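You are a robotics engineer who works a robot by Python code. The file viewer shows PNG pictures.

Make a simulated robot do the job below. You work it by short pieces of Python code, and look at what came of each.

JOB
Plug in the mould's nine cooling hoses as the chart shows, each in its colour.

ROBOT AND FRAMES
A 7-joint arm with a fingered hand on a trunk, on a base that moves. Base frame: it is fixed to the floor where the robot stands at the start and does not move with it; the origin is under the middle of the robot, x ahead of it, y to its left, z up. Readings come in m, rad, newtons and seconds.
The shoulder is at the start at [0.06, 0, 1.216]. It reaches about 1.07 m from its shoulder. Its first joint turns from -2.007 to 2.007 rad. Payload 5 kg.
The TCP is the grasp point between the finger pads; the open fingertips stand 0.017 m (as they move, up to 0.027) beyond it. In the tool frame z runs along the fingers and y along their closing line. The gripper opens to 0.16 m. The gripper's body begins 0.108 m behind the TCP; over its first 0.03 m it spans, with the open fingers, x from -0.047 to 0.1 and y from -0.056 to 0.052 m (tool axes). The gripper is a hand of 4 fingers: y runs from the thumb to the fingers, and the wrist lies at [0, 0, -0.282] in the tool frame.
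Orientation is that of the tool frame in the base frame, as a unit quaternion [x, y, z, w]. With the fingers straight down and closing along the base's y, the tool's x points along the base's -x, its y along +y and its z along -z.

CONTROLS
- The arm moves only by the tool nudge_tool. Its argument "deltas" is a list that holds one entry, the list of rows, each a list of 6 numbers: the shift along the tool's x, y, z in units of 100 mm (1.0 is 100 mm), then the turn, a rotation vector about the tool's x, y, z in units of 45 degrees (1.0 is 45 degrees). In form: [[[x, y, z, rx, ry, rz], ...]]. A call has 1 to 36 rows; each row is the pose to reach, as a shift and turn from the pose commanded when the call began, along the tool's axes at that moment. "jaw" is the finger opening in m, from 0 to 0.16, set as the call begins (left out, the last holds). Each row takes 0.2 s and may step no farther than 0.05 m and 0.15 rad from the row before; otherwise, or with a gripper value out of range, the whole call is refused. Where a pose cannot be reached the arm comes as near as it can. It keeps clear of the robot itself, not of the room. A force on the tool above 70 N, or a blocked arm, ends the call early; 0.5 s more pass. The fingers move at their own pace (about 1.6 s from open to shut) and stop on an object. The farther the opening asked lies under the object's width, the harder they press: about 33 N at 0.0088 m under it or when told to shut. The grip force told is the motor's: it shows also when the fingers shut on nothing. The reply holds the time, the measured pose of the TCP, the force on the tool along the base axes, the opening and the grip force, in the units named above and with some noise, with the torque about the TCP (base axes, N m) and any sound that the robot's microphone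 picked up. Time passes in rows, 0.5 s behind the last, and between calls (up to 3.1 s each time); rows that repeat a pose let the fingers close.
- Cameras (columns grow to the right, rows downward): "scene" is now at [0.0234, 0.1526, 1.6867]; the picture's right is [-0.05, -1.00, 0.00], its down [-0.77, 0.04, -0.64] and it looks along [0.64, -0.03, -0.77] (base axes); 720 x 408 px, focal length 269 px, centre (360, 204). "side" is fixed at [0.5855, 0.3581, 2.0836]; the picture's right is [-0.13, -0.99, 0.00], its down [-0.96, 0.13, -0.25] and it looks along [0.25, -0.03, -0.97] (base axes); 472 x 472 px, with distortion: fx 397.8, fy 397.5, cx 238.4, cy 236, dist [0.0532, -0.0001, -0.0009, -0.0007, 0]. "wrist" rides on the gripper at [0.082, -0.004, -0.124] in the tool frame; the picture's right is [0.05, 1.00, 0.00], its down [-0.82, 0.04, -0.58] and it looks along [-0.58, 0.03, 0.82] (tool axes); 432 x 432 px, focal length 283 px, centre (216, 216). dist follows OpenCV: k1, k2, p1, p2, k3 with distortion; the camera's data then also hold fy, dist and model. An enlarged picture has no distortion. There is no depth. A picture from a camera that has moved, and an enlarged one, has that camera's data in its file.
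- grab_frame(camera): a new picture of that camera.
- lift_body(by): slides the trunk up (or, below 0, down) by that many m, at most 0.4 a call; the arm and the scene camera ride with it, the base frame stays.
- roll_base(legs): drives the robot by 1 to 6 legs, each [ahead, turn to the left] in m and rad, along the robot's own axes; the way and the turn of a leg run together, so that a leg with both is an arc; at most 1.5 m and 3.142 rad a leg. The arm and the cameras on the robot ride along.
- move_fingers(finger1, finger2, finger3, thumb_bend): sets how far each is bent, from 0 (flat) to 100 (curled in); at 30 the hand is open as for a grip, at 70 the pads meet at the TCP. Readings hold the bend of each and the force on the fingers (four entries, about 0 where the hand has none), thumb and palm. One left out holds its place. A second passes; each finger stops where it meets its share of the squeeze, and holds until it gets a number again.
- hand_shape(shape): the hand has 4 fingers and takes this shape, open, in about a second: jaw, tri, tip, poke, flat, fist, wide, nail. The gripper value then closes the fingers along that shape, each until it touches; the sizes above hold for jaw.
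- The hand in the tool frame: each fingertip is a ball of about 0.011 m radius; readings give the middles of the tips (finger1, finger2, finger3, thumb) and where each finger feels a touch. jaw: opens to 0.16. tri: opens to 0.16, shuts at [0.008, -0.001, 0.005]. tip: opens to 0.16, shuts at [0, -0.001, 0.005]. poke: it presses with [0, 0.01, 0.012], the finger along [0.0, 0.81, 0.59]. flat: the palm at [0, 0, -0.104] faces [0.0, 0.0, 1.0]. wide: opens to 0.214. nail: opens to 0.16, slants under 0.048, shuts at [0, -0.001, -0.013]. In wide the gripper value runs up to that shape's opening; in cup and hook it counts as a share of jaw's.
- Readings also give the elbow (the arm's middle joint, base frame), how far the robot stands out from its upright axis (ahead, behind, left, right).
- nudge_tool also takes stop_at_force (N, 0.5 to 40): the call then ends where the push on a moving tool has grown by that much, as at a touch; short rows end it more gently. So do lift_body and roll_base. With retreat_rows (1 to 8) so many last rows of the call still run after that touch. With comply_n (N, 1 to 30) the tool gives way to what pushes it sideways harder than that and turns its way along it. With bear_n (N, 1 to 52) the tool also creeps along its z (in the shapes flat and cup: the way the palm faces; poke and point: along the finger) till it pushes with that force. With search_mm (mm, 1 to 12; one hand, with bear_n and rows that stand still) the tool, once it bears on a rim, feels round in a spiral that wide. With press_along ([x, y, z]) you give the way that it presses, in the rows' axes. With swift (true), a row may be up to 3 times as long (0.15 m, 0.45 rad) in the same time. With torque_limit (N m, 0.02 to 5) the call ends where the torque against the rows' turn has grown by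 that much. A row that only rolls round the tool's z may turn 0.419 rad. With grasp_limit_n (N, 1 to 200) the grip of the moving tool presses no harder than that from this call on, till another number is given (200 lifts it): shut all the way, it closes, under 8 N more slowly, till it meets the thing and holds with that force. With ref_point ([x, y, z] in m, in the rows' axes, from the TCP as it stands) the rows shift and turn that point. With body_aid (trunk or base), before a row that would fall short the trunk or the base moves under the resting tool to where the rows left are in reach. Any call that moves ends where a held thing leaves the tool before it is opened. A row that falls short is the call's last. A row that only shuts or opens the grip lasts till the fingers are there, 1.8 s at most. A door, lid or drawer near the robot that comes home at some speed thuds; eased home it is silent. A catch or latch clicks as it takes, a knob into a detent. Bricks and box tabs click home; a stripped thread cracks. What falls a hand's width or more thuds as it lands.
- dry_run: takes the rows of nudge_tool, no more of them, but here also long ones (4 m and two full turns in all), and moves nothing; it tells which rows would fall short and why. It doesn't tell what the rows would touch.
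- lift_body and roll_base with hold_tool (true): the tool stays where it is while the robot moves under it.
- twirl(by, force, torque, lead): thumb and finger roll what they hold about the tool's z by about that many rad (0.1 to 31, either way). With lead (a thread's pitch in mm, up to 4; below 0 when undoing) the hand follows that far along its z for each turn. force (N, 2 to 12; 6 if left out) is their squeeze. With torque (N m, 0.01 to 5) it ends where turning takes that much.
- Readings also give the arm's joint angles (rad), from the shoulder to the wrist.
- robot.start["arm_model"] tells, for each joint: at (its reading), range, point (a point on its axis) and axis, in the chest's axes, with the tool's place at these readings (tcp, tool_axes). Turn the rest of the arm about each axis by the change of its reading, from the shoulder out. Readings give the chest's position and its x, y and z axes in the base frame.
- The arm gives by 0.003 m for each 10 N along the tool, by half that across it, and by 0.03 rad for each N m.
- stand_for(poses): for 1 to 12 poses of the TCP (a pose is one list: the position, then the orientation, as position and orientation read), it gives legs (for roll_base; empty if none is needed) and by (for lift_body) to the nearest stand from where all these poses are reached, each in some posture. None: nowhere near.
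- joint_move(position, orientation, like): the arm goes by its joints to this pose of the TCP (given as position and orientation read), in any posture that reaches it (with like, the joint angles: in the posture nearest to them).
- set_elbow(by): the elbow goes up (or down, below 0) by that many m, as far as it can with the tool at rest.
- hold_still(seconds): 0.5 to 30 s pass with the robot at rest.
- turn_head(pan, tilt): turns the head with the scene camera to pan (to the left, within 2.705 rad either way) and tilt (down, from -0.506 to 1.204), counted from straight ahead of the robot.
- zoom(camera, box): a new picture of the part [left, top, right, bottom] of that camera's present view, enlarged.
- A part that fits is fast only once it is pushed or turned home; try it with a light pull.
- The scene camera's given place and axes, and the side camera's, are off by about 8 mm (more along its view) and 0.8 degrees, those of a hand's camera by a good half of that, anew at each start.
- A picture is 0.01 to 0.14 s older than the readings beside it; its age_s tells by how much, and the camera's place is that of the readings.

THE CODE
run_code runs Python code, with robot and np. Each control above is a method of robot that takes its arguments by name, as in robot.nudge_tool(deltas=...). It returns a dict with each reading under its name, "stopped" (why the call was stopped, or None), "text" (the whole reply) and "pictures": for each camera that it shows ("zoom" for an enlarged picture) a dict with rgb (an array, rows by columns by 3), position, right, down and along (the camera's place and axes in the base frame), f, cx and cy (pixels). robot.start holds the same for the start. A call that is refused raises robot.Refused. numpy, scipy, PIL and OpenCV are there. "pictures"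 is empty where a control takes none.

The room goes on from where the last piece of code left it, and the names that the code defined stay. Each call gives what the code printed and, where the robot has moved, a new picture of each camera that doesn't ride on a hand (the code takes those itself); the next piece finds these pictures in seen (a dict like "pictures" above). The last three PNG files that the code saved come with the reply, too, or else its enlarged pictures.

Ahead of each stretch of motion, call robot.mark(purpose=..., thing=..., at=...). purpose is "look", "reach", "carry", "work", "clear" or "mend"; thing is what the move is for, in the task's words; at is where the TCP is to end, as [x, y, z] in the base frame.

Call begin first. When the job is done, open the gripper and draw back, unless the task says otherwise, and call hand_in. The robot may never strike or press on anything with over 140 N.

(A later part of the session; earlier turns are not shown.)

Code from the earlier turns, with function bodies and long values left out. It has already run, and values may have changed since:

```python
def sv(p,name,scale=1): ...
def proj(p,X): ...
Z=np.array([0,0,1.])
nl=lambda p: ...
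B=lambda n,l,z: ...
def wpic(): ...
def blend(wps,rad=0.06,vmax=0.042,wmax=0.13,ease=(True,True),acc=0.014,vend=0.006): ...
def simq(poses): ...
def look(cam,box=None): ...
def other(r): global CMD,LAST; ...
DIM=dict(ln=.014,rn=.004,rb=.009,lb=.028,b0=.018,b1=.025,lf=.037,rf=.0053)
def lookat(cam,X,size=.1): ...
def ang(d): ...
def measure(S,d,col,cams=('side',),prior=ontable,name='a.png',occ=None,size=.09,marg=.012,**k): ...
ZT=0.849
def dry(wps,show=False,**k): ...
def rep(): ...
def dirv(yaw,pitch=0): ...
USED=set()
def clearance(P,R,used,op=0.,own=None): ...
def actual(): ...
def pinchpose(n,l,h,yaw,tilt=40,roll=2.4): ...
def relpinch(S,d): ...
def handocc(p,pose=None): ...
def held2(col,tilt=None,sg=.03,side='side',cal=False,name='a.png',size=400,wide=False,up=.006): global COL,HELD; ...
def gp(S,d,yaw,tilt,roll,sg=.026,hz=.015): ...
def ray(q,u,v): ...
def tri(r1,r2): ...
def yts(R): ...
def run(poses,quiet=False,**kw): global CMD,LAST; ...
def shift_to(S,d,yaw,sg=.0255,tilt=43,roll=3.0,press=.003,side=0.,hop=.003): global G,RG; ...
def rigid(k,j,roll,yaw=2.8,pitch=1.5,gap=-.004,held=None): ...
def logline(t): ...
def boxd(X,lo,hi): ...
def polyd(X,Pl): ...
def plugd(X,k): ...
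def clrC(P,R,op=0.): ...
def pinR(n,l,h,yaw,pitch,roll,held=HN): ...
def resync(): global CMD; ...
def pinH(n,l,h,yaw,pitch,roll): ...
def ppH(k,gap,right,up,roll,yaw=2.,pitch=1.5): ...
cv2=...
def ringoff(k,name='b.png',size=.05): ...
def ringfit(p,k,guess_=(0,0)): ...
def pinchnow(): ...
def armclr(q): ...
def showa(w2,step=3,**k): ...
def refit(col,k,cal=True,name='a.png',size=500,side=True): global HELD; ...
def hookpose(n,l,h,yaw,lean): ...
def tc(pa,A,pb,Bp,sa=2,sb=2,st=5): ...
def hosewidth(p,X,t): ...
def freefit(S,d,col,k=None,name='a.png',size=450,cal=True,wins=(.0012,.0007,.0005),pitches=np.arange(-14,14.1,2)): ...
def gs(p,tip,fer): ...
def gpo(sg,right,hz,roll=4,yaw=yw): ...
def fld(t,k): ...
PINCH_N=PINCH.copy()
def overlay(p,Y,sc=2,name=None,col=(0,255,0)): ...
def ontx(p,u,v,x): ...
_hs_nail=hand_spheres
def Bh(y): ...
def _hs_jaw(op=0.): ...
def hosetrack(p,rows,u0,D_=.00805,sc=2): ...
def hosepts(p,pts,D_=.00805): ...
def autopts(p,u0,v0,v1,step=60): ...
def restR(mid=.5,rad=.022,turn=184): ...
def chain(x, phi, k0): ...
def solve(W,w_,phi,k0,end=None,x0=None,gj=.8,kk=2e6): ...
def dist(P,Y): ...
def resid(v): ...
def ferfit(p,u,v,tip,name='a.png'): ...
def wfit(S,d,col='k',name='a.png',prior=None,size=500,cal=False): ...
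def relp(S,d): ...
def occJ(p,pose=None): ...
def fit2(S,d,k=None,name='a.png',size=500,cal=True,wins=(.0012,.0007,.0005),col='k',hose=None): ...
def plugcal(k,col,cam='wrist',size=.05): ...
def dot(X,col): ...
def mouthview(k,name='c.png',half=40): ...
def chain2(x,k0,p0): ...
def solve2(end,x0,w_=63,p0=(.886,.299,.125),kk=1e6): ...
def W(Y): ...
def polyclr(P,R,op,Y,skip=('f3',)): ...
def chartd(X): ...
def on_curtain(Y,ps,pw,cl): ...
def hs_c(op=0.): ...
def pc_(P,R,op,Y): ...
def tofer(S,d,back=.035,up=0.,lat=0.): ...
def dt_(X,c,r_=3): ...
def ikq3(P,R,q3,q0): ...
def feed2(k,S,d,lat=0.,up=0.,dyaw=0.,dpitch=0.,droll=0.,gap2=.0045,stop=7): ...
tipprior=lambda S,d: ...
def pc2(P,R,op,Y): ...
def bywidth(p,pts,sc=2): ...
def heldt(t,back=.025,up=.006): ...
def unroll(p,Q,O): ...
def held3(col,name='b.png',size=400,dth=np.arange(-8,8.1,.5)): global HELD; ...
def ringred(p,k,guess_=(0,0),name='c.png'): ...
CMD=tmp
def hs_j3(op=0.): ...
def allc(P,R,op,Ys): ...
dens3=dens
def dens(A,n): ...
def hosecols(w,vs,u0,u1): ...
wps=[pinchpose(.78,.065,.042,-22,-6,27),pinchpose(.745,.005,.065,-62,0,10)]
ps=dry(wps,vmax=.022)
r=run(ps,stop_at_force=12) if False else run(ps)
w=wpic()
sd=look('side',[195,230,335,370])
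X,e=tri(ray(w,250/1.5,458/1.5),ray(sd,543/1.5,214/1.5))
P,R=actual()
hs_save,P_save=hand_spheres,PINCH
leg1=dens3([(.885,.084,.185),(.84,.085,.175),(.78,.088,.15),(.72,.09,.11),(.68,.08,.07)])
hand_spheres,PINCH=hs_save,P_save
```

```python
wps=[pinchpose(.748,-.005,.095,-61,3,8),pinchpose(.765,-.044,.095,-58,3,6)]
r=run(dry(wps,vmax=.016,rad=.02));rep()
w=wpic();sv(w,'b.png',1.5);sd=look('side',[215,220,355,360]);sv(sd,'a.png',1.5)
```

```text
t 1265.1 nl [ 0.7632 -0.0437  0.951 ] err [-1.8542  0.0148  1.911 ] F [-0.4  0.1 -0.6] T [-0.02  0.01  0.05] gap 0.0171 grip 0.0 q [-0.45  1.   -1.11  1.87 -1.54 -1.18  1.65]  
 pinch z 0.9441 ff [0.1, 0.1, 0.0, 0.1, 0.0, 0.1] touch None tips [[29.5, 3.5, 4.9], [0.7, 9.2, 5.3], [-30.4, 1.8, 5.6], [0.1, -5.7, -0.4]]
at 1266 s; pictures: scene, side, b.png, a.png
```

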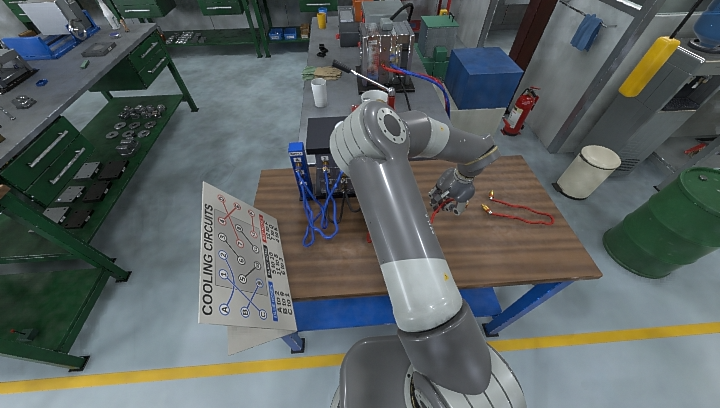

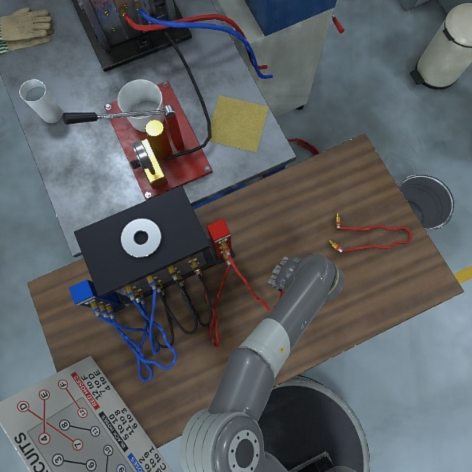

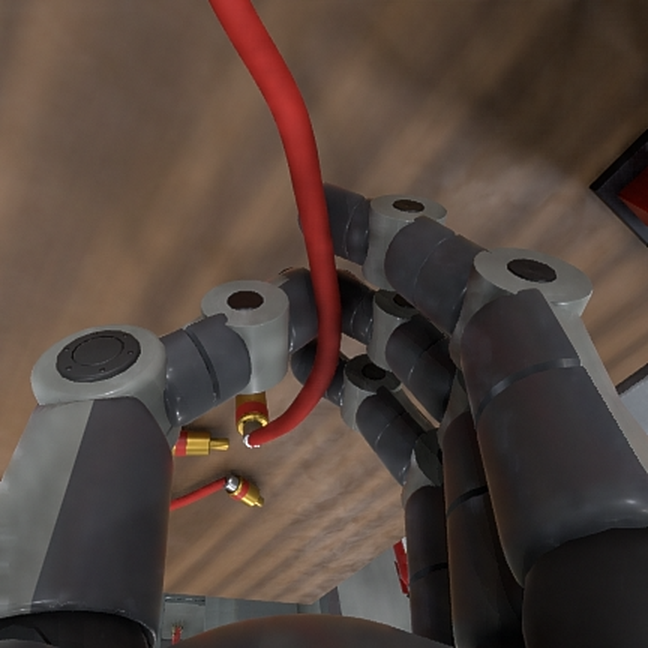

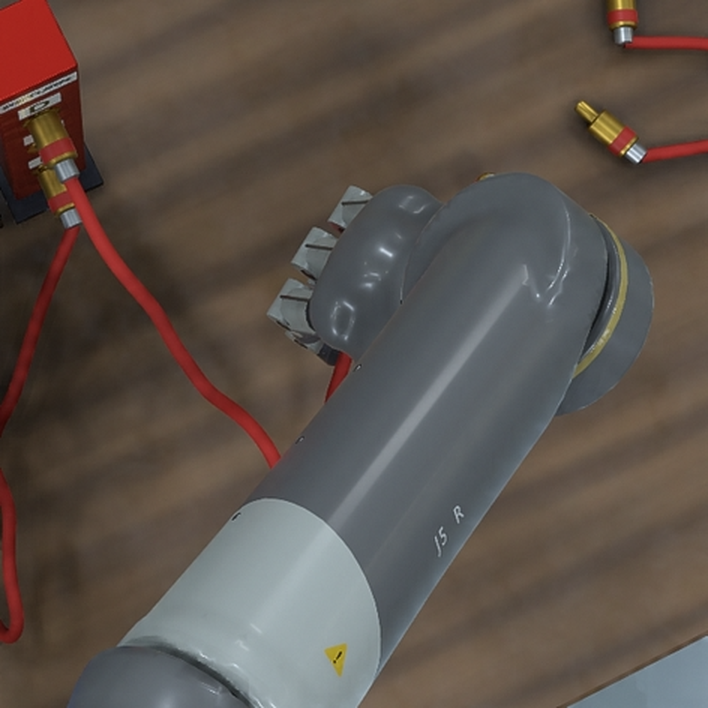

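```python
u_=np.array([np.cos(np.radians(68)),np.sin(np.radians(68))])
def pp_(s,h,yaw=-58,tilt=0,roll=5): return pinchpose(.765+u_[0]*s,-.044+u_[1]*s,h,yaw,tilt,roll)
wps=[pp_(0,.068,-58,3,6),pp_(.02,.052,-58,1,6),pp_(.045,.026,-58,-6,5)]
r=run(dry(wps,vmax=.011,rad=.01));rep()
w=wpic();sv(w,'b.png',1.5);sd=look('side',[215,220,355,360]);sv(sd,'a.png',1.5)
```

```text
t 1268.3 nl [ 0.7795 -0.0015  0.8806] err [-2.8937  1.0353  0.5356] F [-0.1  0.1 -0.2] T [-0.04 -0.02  0.01] gap 0.0171 grip 0.1 q [-0.35  1.11 -0.95  1.72 -1.52 -1.27  1.78]  
 pinch z 0.8753 ff [0.0, 0.0, 0.0, 0.1, 0.1, 0.1] touch None tips [[29.5, 3.5, 4.9], [0.7, 9.2, 5.3], [-30.4, 1.8, 5.6], [0.1, -5.7, -0.4]]
at 1269 s; pictures: scene, side, b.png, a.png
```

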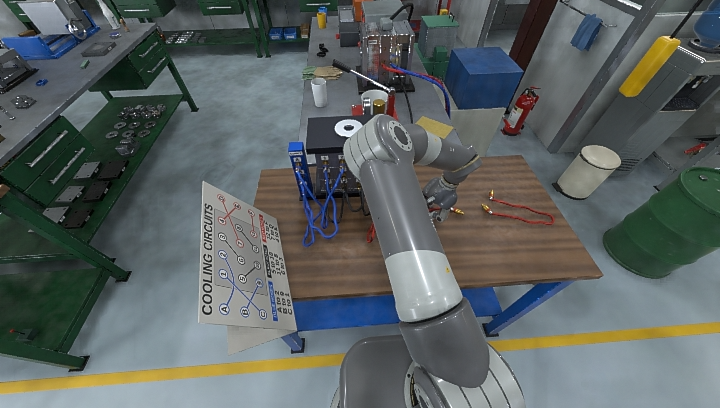

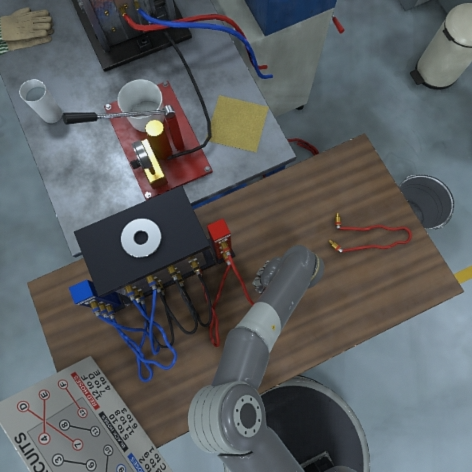

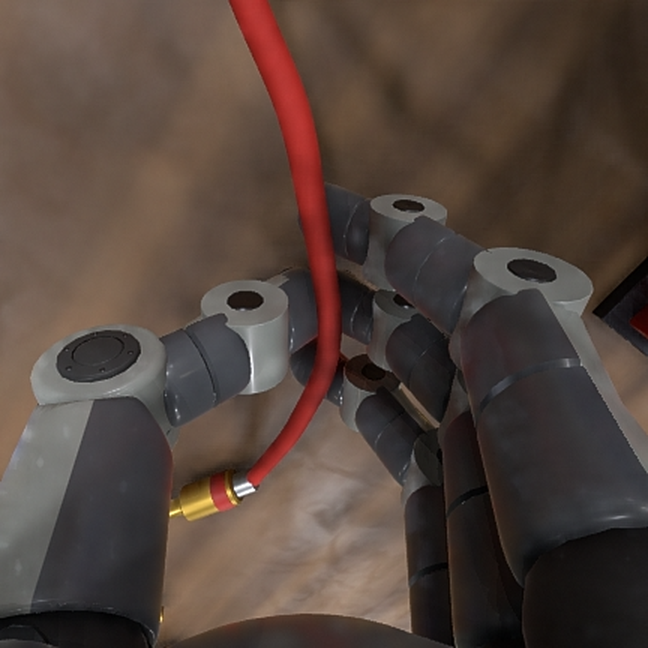

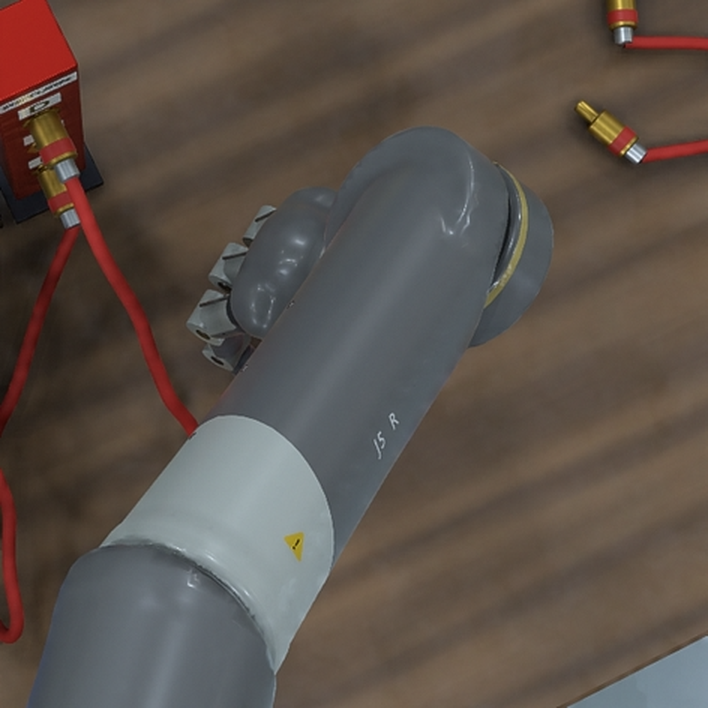

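```python
S,d=gs(w,(163/1.5,511/1.5),(256/1.5,483/1.5));print(nl(S),ang(d))
S,d,im=measure(S,d,'r',cams=('scene',),name=None)
r=run([tuple(CMD)]*3,jaw=.03);rep()
w=wpic();sv(w,'b.png',1.5);sc=look('scene',[410,170,500,250]);sv(sc,'a.png',1.3)
```

```text
[ 0.7919 -0.1365  0.8579] (-131.1, 0.0)
plug [ 0.7957 -0.137   0.8585] (-127.2, 1.7) 91
t 1269.8 nl [ 0.7796 -0.0019  0.8809] err [-2.7962  0.6882  0.8356] F [ 0.4 -0.4 -0.3] T [-0.01 -0.03  0.  ] gap 0.0314 grip 0.1 q [-0.35  1.11 -0.95  1.72 -1.52 -1.27  1.77]  
 pinch z 0.8754 ff [0.0, 0.0, 0.1, 0.1, 0.0, 0.1] touch None tips [[30.6, 26.1, 6.2], [0.7, 24.8, 6.6], [-29.9, 25.8, 6.1], [0.2, -28.4, 4.7]]
at 1270 s; pictures: scene, side, b.png, a.png
```

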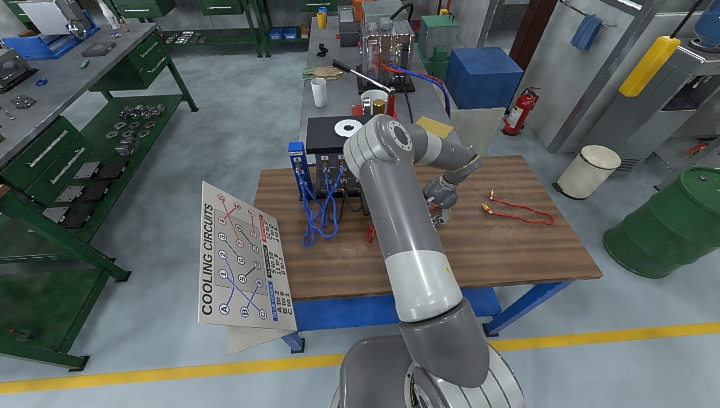

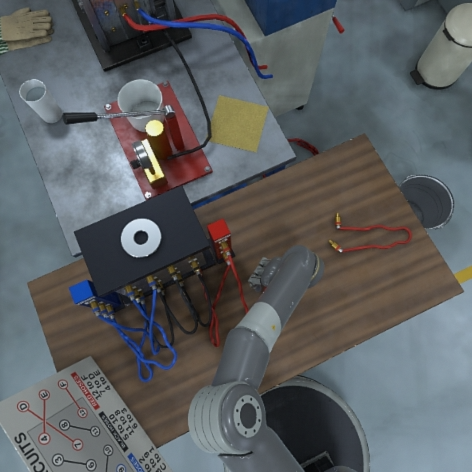

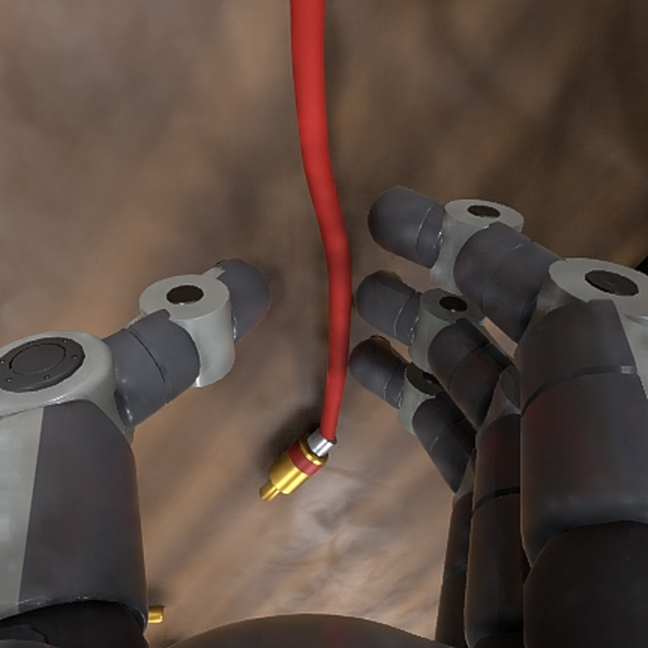

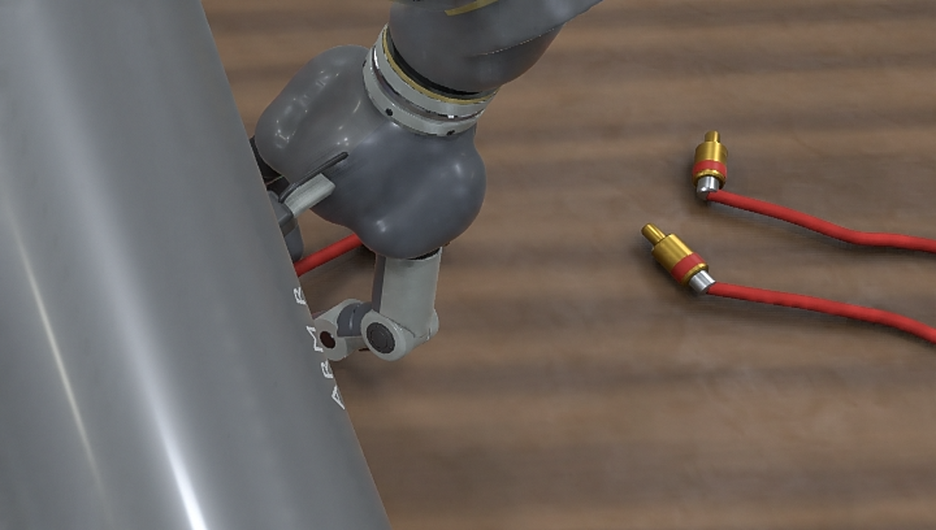

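```python
S,d=gs(w,(264/1.5,497/1.5),(328/1.5,433/1.5));print(nl(S),ang(d))
S,d,im=measure(S,d,'r',cams=('wrist',),name='a.png')
Hh=hosepts(w,hosecols(w,[60,140,220,300,360,420,470,520,560],380,480))
P,R=actual();print(np.array([nl(P+R@h)-[0,0,ZT] for h in Hh]).round(3))
sv(look('wrist',[170,150,300,330]),'b.png',2)
```

```text
[ 0.8259 -0.1035  0.8579] (-95.4, 0.0)
plug [ 0.8311 -0.1023  0.8578] (-95.7, 0.2) 209
(410.0, 60) 9.6 0.2 [76.9 -7.6  1.7]
(414.0, 140) 9.2 0.1 [63.  -6.5  6. ]
(422.0, 220) 8.9 -0.05 [46.8 -4.2  7.3]
(441.0, 300) 8.6 -0.1 [28.7  1.1  6.1]
(452.0, 360) 8.2 0.1 [12.6  5.   6. ]
(452.0, 420) 7.4 -0.2 [-9.6  6.7 11.2]
(450.0, 470) 6.7 -0.15 [-31.9   7.8  15.8]
(444.0, 520) 6.0 -0.2 [-58.3   7.7  20.5]
(437.0, 560) 5.6 -0.3 [-78.7   6.3  20.2]
[[ 0.731  0.059  0.037]
 [ 0.74   0.049  0.032]
 [ 0.751  0.036  0.029]
 [ 0.765  0.024  0.029]
 [ 0.777  0.012  0.028]
 [ 0.79  -0.004  0.021]
 [ 0.804 -0.022  0.014]
 [ 0.818 -0.043  0.006]
 [ 0.828 -0.061  0.004]]
at 1270 s; pictures: a.png, b.png
```

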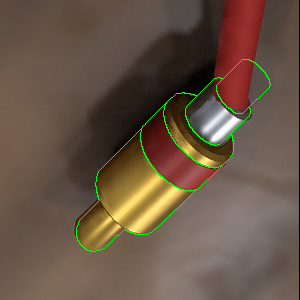

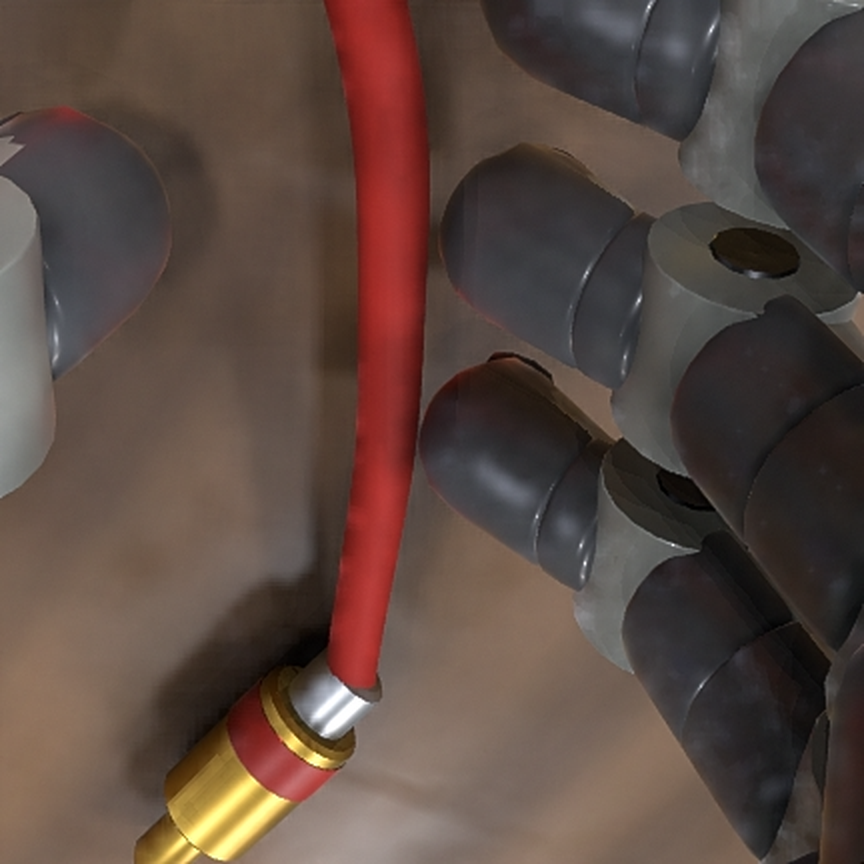

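```python
hand_spheres=_hs_nail;PINCH=PINCH_N
leg1=dens3([(.885,.084,.185),(.84,.085,.175),(.78,.09,.15),(.72,.105,.11),(.685,.11,.075)])
leg2=dens3([(.835,-.065,.009),(.818,-.043,.012),(.79,-.004,.021),(.765,.024,.029),(.731,.059,.037),(.69,.1,.06)])
for tl in (5,15,20,25,30,35):
    G_,R_=gp(S,d,-96,tl,3.5,sg=.026,hz=.0162)
    Q=simq(blend([tuple(CMD),(G_+Z*.08,R_),(G_,R_)]))
    print(tl,allc(G_,R_,.014,[leg1,leg2])[1],[(round(a*1e3),str(b)) for a,b in clearance(G_,R_,USED,.014) if 'bench' not in b][:2],Q[-1].round(2),(nl(G_-R_[:,2]*.282)-[0,0,ZT]).round(3))
```

```text
5 [(55, 'cam'), (14, 'th')] [(70, 'cam-F'), (77, 'cam-mfR')] [-0.35  1.29 -1.04  1.53 -1.57 -1.09  2.49  0.  ] [ 0.806 -0.05   0.282]
15 [(54, 'cam'), (14, 'th')] [(50, 'cam-F'), (68, 'cam-mfR')] [-0.47  1.36 -1.12  1.56 -1.64 -1.    2.57  0.  ] [ 0.811 -0.004  0.274]
20 [(51, 'wrist'), (15, 'th')] [(41, 'cam-F'), (64, 'wrist-D')] [-0.53  1.41 -1.16  1.56 -1.68 -0.97  2.63  0.  ] [0.814 0.018 0.267]
25 [(33, 'wrist'), (15, 'th')] [(33, 'cam-F'), (47, 'wrist-D')] [-0.58  1.46 -1.2   1.56 -1.72 -0.94  2.7   0.  ] [0.817 0.039 0.258]
30 [(14, 'wrist'), (15, 'th')] [(27, 'cam-F'), (32, 'wrist-D')] [-0.63  1.52 -1.23  1.55 -1.76 -0.93  2.78  0.  ] [0.82  0.06  0.248]
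35 [(-5, 'wrist'), (15, 'th')] [(19, 'wrist-D'), (24, 'cam-F')] [-0.67  1.58 -1.27  1.54 -1.8  -0.93  2.87  0.  ] [0.823 0.08  0.235]
at 1270 s; pictures: none, as the robot has not moved
```

```python
G_,R_=gp(S,d,-96,22,3.5,sg=.026,hz=.0162)
robot.mark(purpose='reach',thing='second red hose, free plug',at=G_.tolist())
Pc,Rc=CMD;yv=Rc[:,1]
wps=[(Pc+Z*.02-yv*.004,Rc),(Pc+Z*.045-yv*.004,Rc),pinchpose(.815,-.05,.095,-80,12,4)]
r=run(dry(wps,vmax=.028,rad=.02))
r=other(robot.hand_shape(shape='nail'))
wps=[(G_+Z*.05,R_),(G_+Z*.008,R_)]
ps=dry(wps,vmax=.018,rad=.02);print(len(ps))
r=run(ps,jaw=.028);rep()
S,d,im=measure(S,d,'r',cams=('wrist',),occ=lambda p:handocc(p,actual()),size=.08,name='a.png');relpinch(S,d)
sv(lookat('wrist',S-d*.018,.08),'b.png',1.5)
```

```text
t 1271.9 nl [ 0.8158 -0.0529  0.9317] err [-2.9464 -0.819   0.0978] F [ 0.5 -0.6 -0.2] T [ 0.01 -0.04  0.03] gap 0.0308 grip 0.0 q [-0.55  1.16 -1.17  1.74 -1.61 -1.05  2.18]  
6
t 1274.5 nl [ 0.8325 -0.0821  0.8722] err [-3.8116 -0.4615 10.7711] F [-5.1  2.4 22.3] T [ 0.18  1.65 -0.16] gap 0.0719 grip 0.0 q [-0.55  1.41 -1.2   1.54 -1.74 -1.02  2.7 ]  
 pinch z 0.8838 ff [0.0, 0.0, 0.0, 0.1, 23.0, 0.1] touch [None, None, None, [0.0079, -0.0688, 0.0159]] tips [[29.8, 124.5, -14.8], [0.4, 33.3, -8.2], [-30.0, 125.0, -14.8], [0.2, -61.6, 3.6]]
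plug [ 0.8377 -0.1042  0.8575] (-94.9, -0.8) 429
pinch back 27.7 left -8.5 up 19.8 | tilt 22.8 yaw -0.2
at 1275 s; pictures: scene, side, a.png, b.png
```

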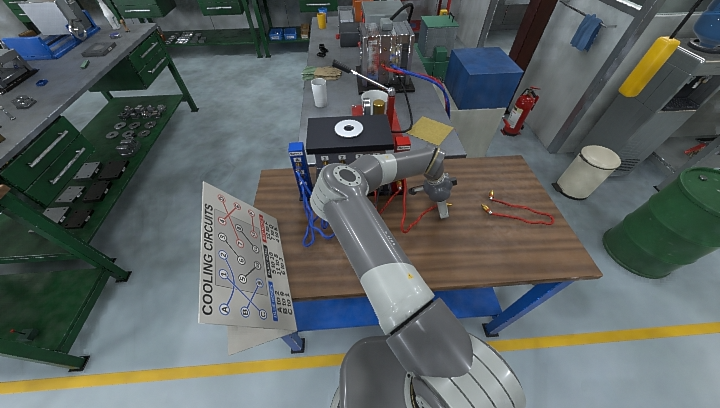

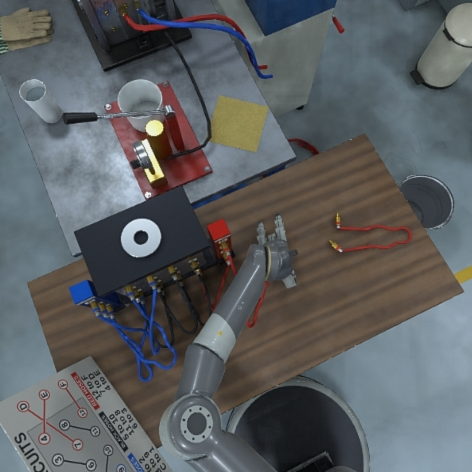

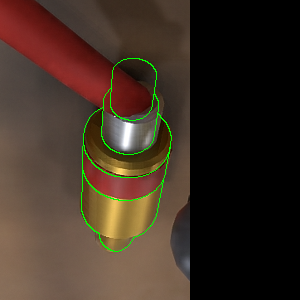

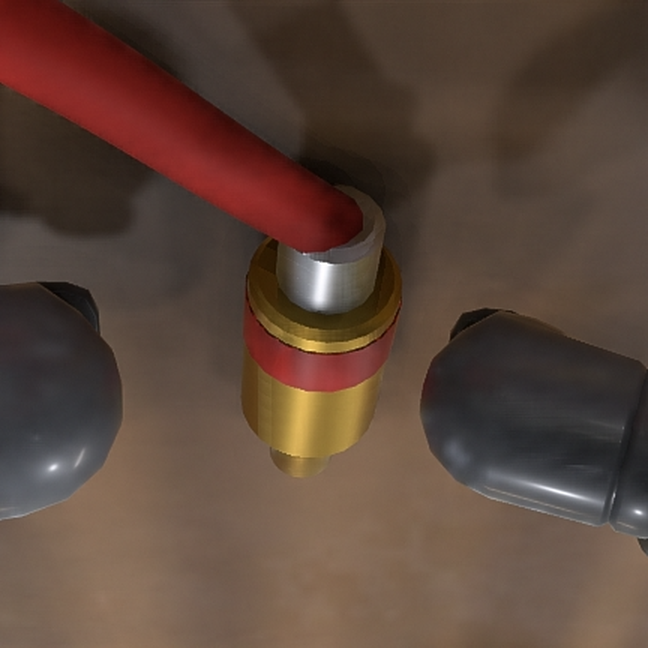

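```python
r=other(robot.hold_still(seconds=.5));rep();print(r['force'],r['finger_gap'])
S,d,im=measure(S,d,'r',cams=('wrist',),occ=lambda p:handocc(p,actual()),size=.08,name='a.png');relpinch(S,d)
sv(lookat('wrist',S-d*.018,.08),'b.png',1.5)
```

```text
pinch z 0.8749 ff [0.0, 0.0, 0.1, 0.0, 0.0, 0.0] touch None tips [[29.8, 124.5, -14.8], [-0.2, 25.0, -12.9], [-30.0, 125.0, -14.8], [0.2, -26.7, -13.6]]
[-0.6, -0.3, -0.7] 0.0299
plug [ 0.8377 -0.1051  0.8576] (-94.5, -0.4) 326
pinch back 29.6 left -7.2 up 16.9 | tilt 22.4 yaw 0.2
at 1276 s; pictures: scene, side, a.png, b.png
```

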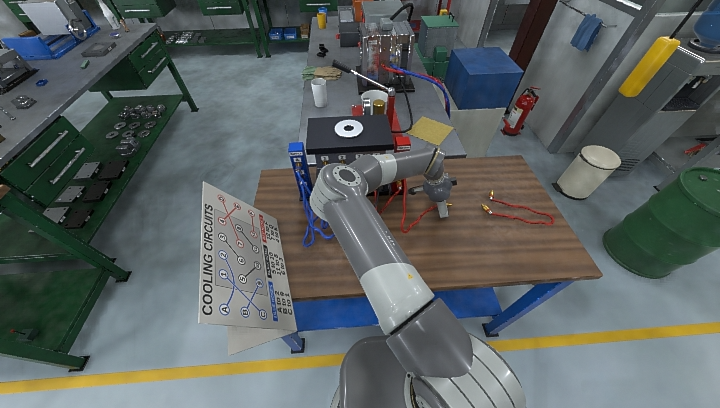

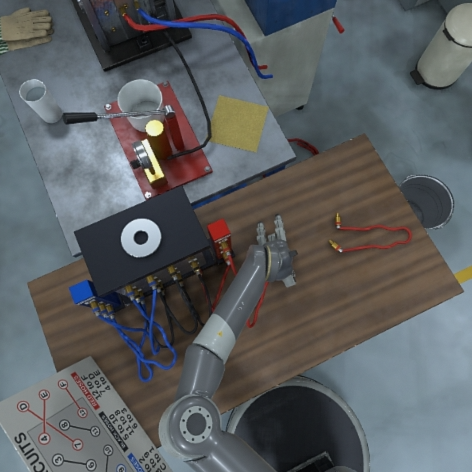

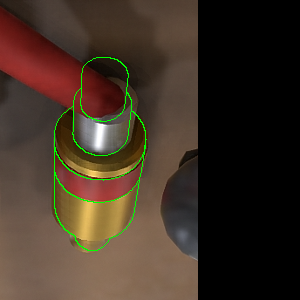

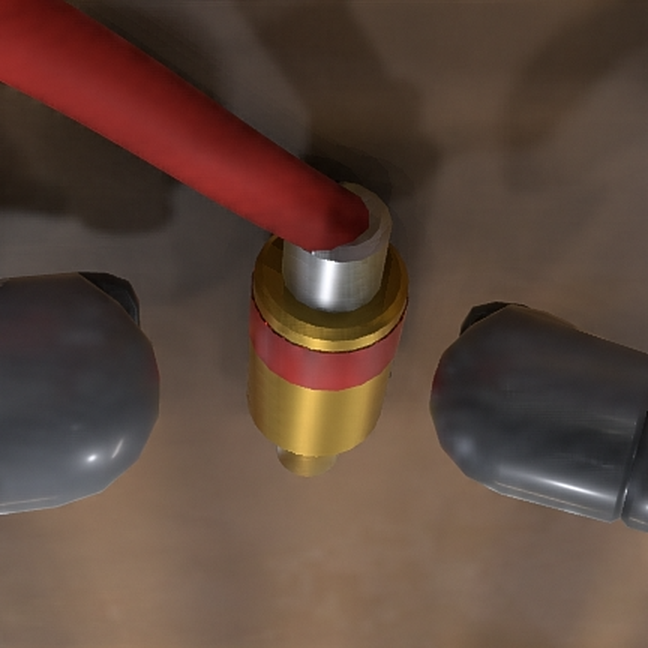

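```python
print(DIM)
```

```text
{'ln': 0.014, 'rn': 0.0042, 'rb': 0.0089, 'lb': 0.028, 'b0': 0.017, 'b1': 0.025, 'lf': 0.037, 'rf': 0.0053}
at 1276 s; pictures: none, as the robot has not moved
```

```python
def hoseocc(p,S,d):
    F=S-d*.0335;y=np.cross(Z,d);y/=np.linalg.norm(y);u=np.cross(d,y)
    pts=[F-d*a+y*b+u*c for a in (0.004,.035) for b in (-.03,.03) for c in (-.002,.002)]
    return [cv2.convexHull(np.array(proj(p,np.array(pts)),np.float32))[:,0]]
S0,d0=S,d
S,d,im=measure(S,dirv(-98,0),'r',cams=('wrist',),occ=lambda p:list(handocc(p,actual()))+hoseocc(p,S0,d0),size=.08,name='a.png');relpinch(S,d)
```

```text
plug [ 0.8371 -0.105   0.8579] (-96.7, 0.2) 34
pinch back 29.0 left -7.7 up 16.9 | tilt 21.5 yaw -1.9
at 1276 s; pictures: a.png
```

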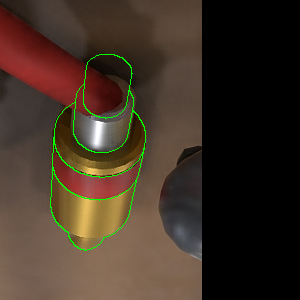

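```python
r=shift_to(S,d,-97,sg=.025,tilt=22,roll=3.0,press=.003,hop=.005);print(r['force'])
S0,d0=S,d
S,d,im=measure(S,d,'r',cams=('wrist',),occ=lambda p:list(handocc(p,actual()))+hoseocc(p,S0,d0),size=.08,name='a.png');relpinch(S,d)
sv(lookat('wrist',S-d*.018,.08),'b.png',1.5)
```

```text
t 1277.1 nl [ 0.842  -0.0864  0.8515] err [-1.7494  0.2232  1.0983] F [0.3 0.3 4. ] T [ 0.08  0.14 -0.02] gap 0.03 grip 0.2 q [-0.53  1.44 -1.18  1.51 -1.71 -0.99  2.71]  
 pinch z 0.8651 ff [0.0, 0.1, 0.0, 0.2, 4.3, 0.1] touch [None, None, None, [0.0087, -0.0283, -0.0034]] tips [[29.8, 124.5, -14.8], [-0.2, 25.0, -12.9], [-30.0, 125.0, -14.8], [-0.1, -26.1, -13.7]]
[0.2, 0.4, 4.0]
plug [ 0.8357 -0.1059  0.8577] (-96.6, -0.2) 47
pinch back 24.9 left 0.4 up 6.7 | tilt 22.0 yaw -1.0
at 1277 s; pictures: scene, side, a.png, b.png
```

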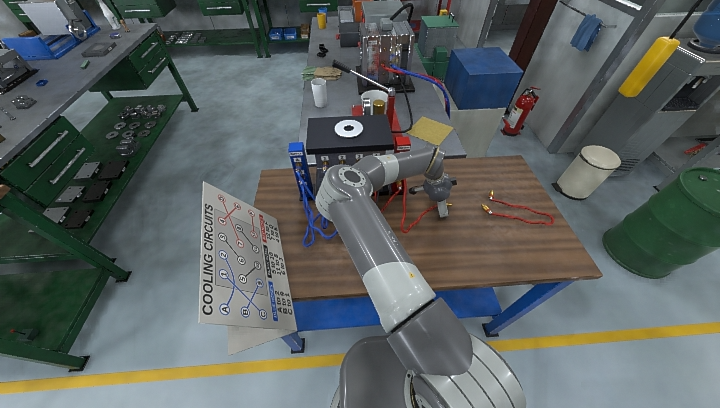

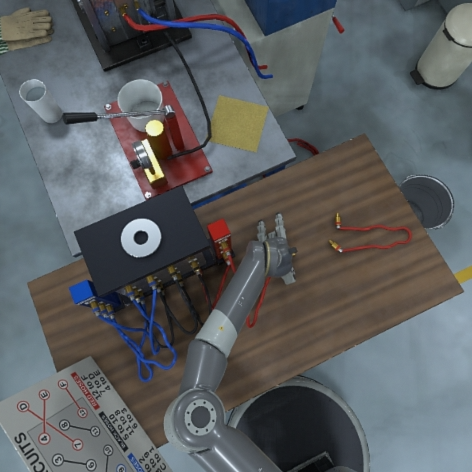

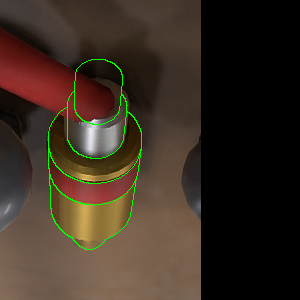

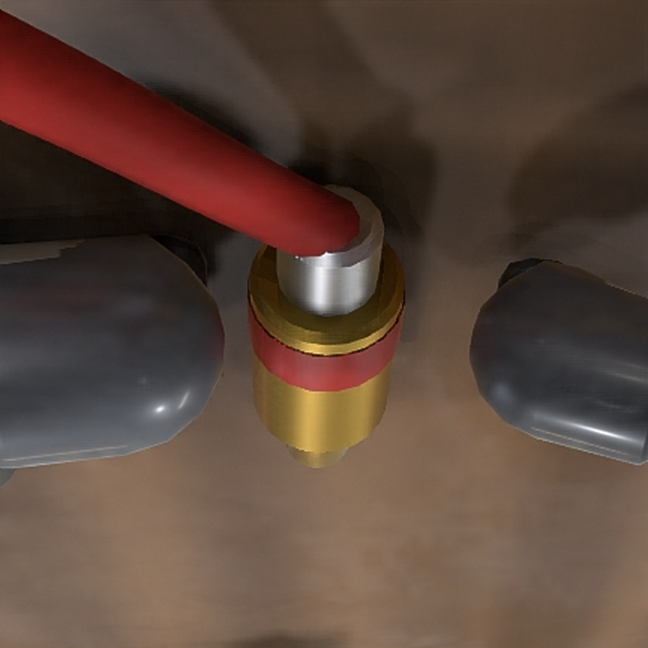

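```python
r=run([tuple(CMD)],jaw=0.0,grasp_limit_n=6);rep()
S,d,im=held2('r',tilt=22,sg=.025,wide=True,side=False,name='a.png')
sv(lookat('wrist',S-d*.018,.08),'b.png',1.5)
```

```text
t 1278.4 nl [ 0.8422 -0.0869  0.8529] err [-1.5876 -0.2499  2.4983] F [-0.2 -0.2  2.8] T [0.03 0.05 0.  ] gap 0.0132 grip 5.6 q [-0.53  1.44 -1.18  1.52 -1.71 -0.99  2.71]  
 pinch z 0.8645 ff [0.0, 2.9, 0.0, 0.1, 5.4, 0.0] touch [None, [0.0005, 0.0059, -0.0087], None, [0.0032, -0.0158, -0.0078]] tips [[30.1, 120.9, -11.2], [-0.5, 15.6, -11.9], [-30.0, 122.0, -12.9], [-0.6, -20.8, -15.1]]
plug [ 0.8373 -0.1067  0.8573] (-95.7, 0.7) (34.5, 1.0, -1.0, -0.5, 'alt', 26.7) (35.2, 0.0, 0.0, -0.0) | back 24.8 up 8.0, y -1.6, tilt 21.3 yaw 0.1
at 1278 s; pictures: scene, side, a.png, b.png
```

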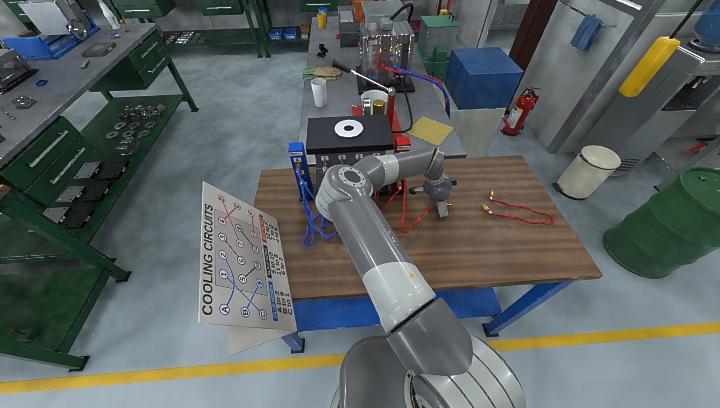

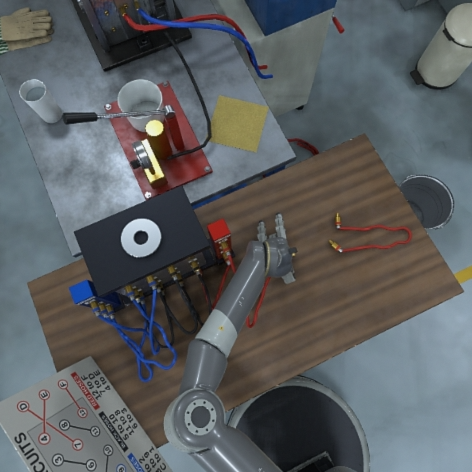

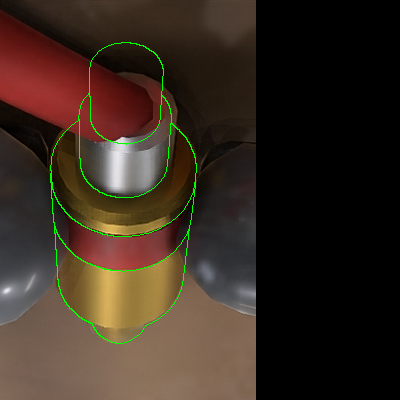

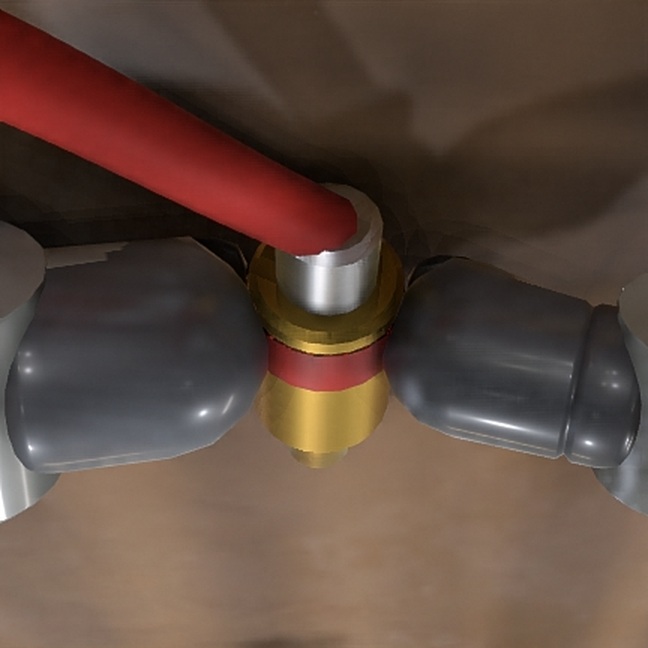

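```python
robot.mark(purpose='carry',thing='second red hose, second plug to 7',at=ppH('7',0,0,0,0)[0].tolist())
pc=nl(CMD[0]+CMD[1]@PINCH);print(pc,yts(CMD[1]))
wps=[pinchpose(pc[0],pc[1],.0150,-93,23,3),pinchpose(pc[0]-.002,pc[1],.0150,-66,30,3.2),pinchpose(pc[0]-.004,pc[1],.0150,-45,45,3.5)]
showa(wps,step=2)
for w_ in wps: print(allc(*w_,0,[leg1,leg2]))
r=run(dry(wps,vmax=.03));rep()
S,d,im=held2('r',tilt=36,sg=.025,wide=True,side=False,name='a.png')
sv(lookat('wrist',S-d*.018,.08),'b.png',1.5)
sv(lookat('side',S-d*.018,.12),'c.png',1.5)
```

```text
[ 0.8413 -0.0815  0.8622] (np.float64(-97.0), np.float64(22.0), np.float64(3.0))
[ 0.841 -0.081  0.014] [-0.53  1.44 -1.18  1.53 -1.7  -0.96  2.66  0.  ] (0.303, array([0.58, 0.3 , 1.25])) (490, 'cam')
[ 0.841 -0.081  0.015] [-0.58  1.43 -1.16  1.62 -1.63 -0.83  2.33  0.  ] (0.293, array([0.57, 0.31, 1.26])) (483, 'cam')
[ 0.839 -0.081  0.015] [-0.6   1.38 -1.11  1.74 -1.45 -0.65  1.83  0.  ] (0.291, array([0.56, 0.32, 1.27])) (480, 'cam')
[ 0.838 -0.081  0.015] [-0.65  1.4  -1.09  1.86 -0.98 -0.57  1.17  0.  ] (0.272, array([0.56, 0.34, 1.27])) (480, 'cam')
[ 0.837 -0.081  0.015] [-0.73  1.55 -1.16  1.95 -0.53 -0.72  0.86  0.  ] (0.218, array([0.54, 0.37, 1.21])) (474, 'wrist')
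[ 0.837 -0.081  0.015] [-0.75  1.58 -1.17  1.96 -0.46 -0.76  0.82  0.  ] (0.208, array([0.54, 0.37, 1.2 ])) (472, 'wrist')
10 every row is in reach
((2, 'th-bench'), [(44, 'wrist'), (3, 'th')])
((2, 'th-bench'), [(47, 'wrist'), (7, 'f2')])
((-3, 'f1-bench'), [(52, 'wrist'), (1, 'f2')])
t 1280.7 nl [ 0.846  -0.0872  0.8611] err [ 0.1062 -1.3792  6.0417] F [ 3.5 -2.6 10.1] T [ 1.01 -0.67 -0.45] gap 0.0093 grip 6.5 q [-0.74  1.55 -1.18  1.98 -0.46 -0.79  0.84]  
 pinch z 0.8706 ff [10.4, 4.6, 0.1, 0.0, 4.6, 0.1] touch [[0.0355, 0.1087, 0.0023], [0.0012, 0.0061, -0.0042], None, [0.0001, -0.0108, -0.0028]] tips [[30.4, 109.6, -2.3], [-0.2, 13.6, -12.0], [-30.1, 95.7, 3.3], [0.5, -20.3, -13.7]]
plug [ 0.8568 -0.0995  0.8679] (-45.0, 17.0) (28.3, 8.0, -3.7, 0.0, 'alt', 23.2) (29.1, 0.0, 0.0, -0.0) | back 24.0 up 10.0, y -1.5, tilt 28.1 yaw 1.2
at 1281 s; pictures: scene, side, a.png, b.png, c.png
```

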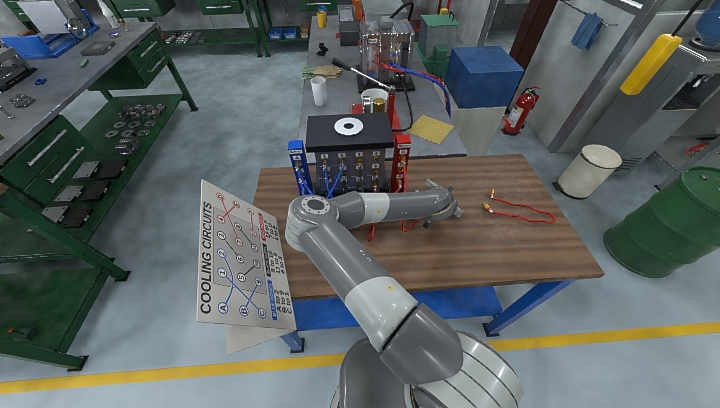

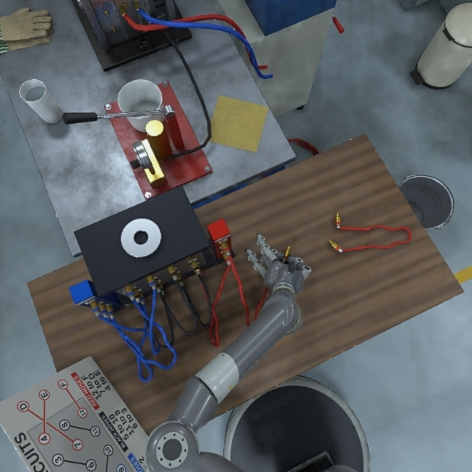

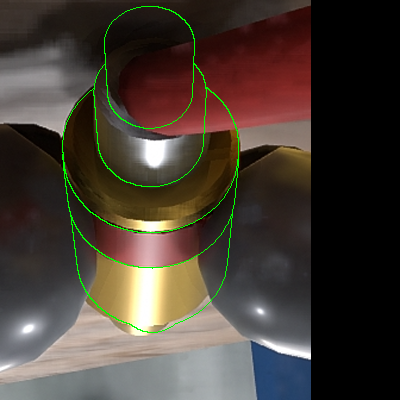

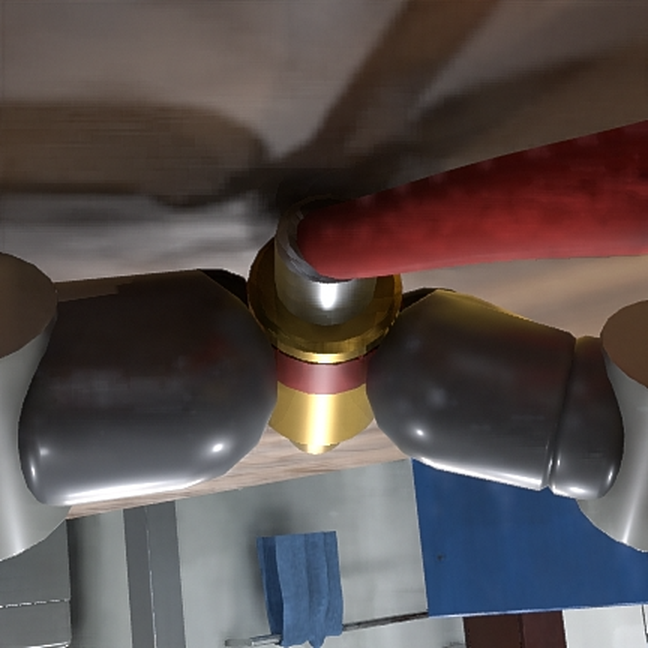

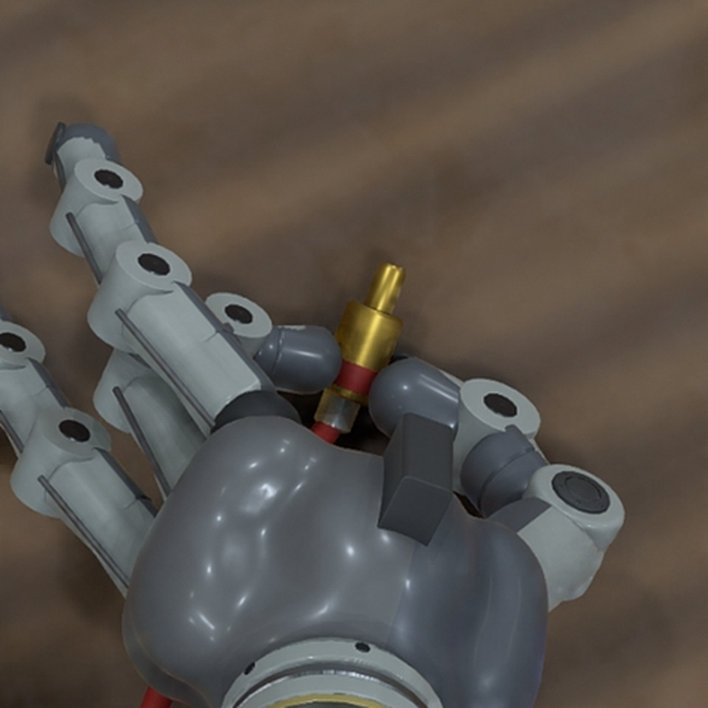

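```python
r=other(robot.move_fingers(finger1=0,finger3=0));rep();print(r['force'])
S,d,im=held2('r',tilt=33,sg=.024,wide=True,side=False,name='a.png',up=.009)
w=wpic();sv(w,'b.png',2)
sv(lookat('side',S-d*.06,.3),'c.png',1.5)
```

```text
pinch z 0.8670 ff [0.1, 7.0, 0.1, 0.0, 5.7, 0.1] touch [None, [-0.0004, 0.0054, -0.0066], None, [0.0014, -0.0099, -0.0054]] tips [[30.2, 122.5, -14.0], [0.0, 13.7, -12.4], [-30.4, 109.1, -3.0], [0.2, -19.0, -15.3]]
[2.3, -0.3, 6.4]
plug [ 0.855  -0.0989  0.8642] (-44.1, 13.0) (29.9, 1.5, 0.9, -0.5, 'alt', 20.7) (30.7, 0.0, 0.0, -0.0) | back 24.7 up 9.1, y -1.0, tilt 32.0 yaw 0.1
at 1282 s; pictures: scene, side, a.png, b.png, c.png
```

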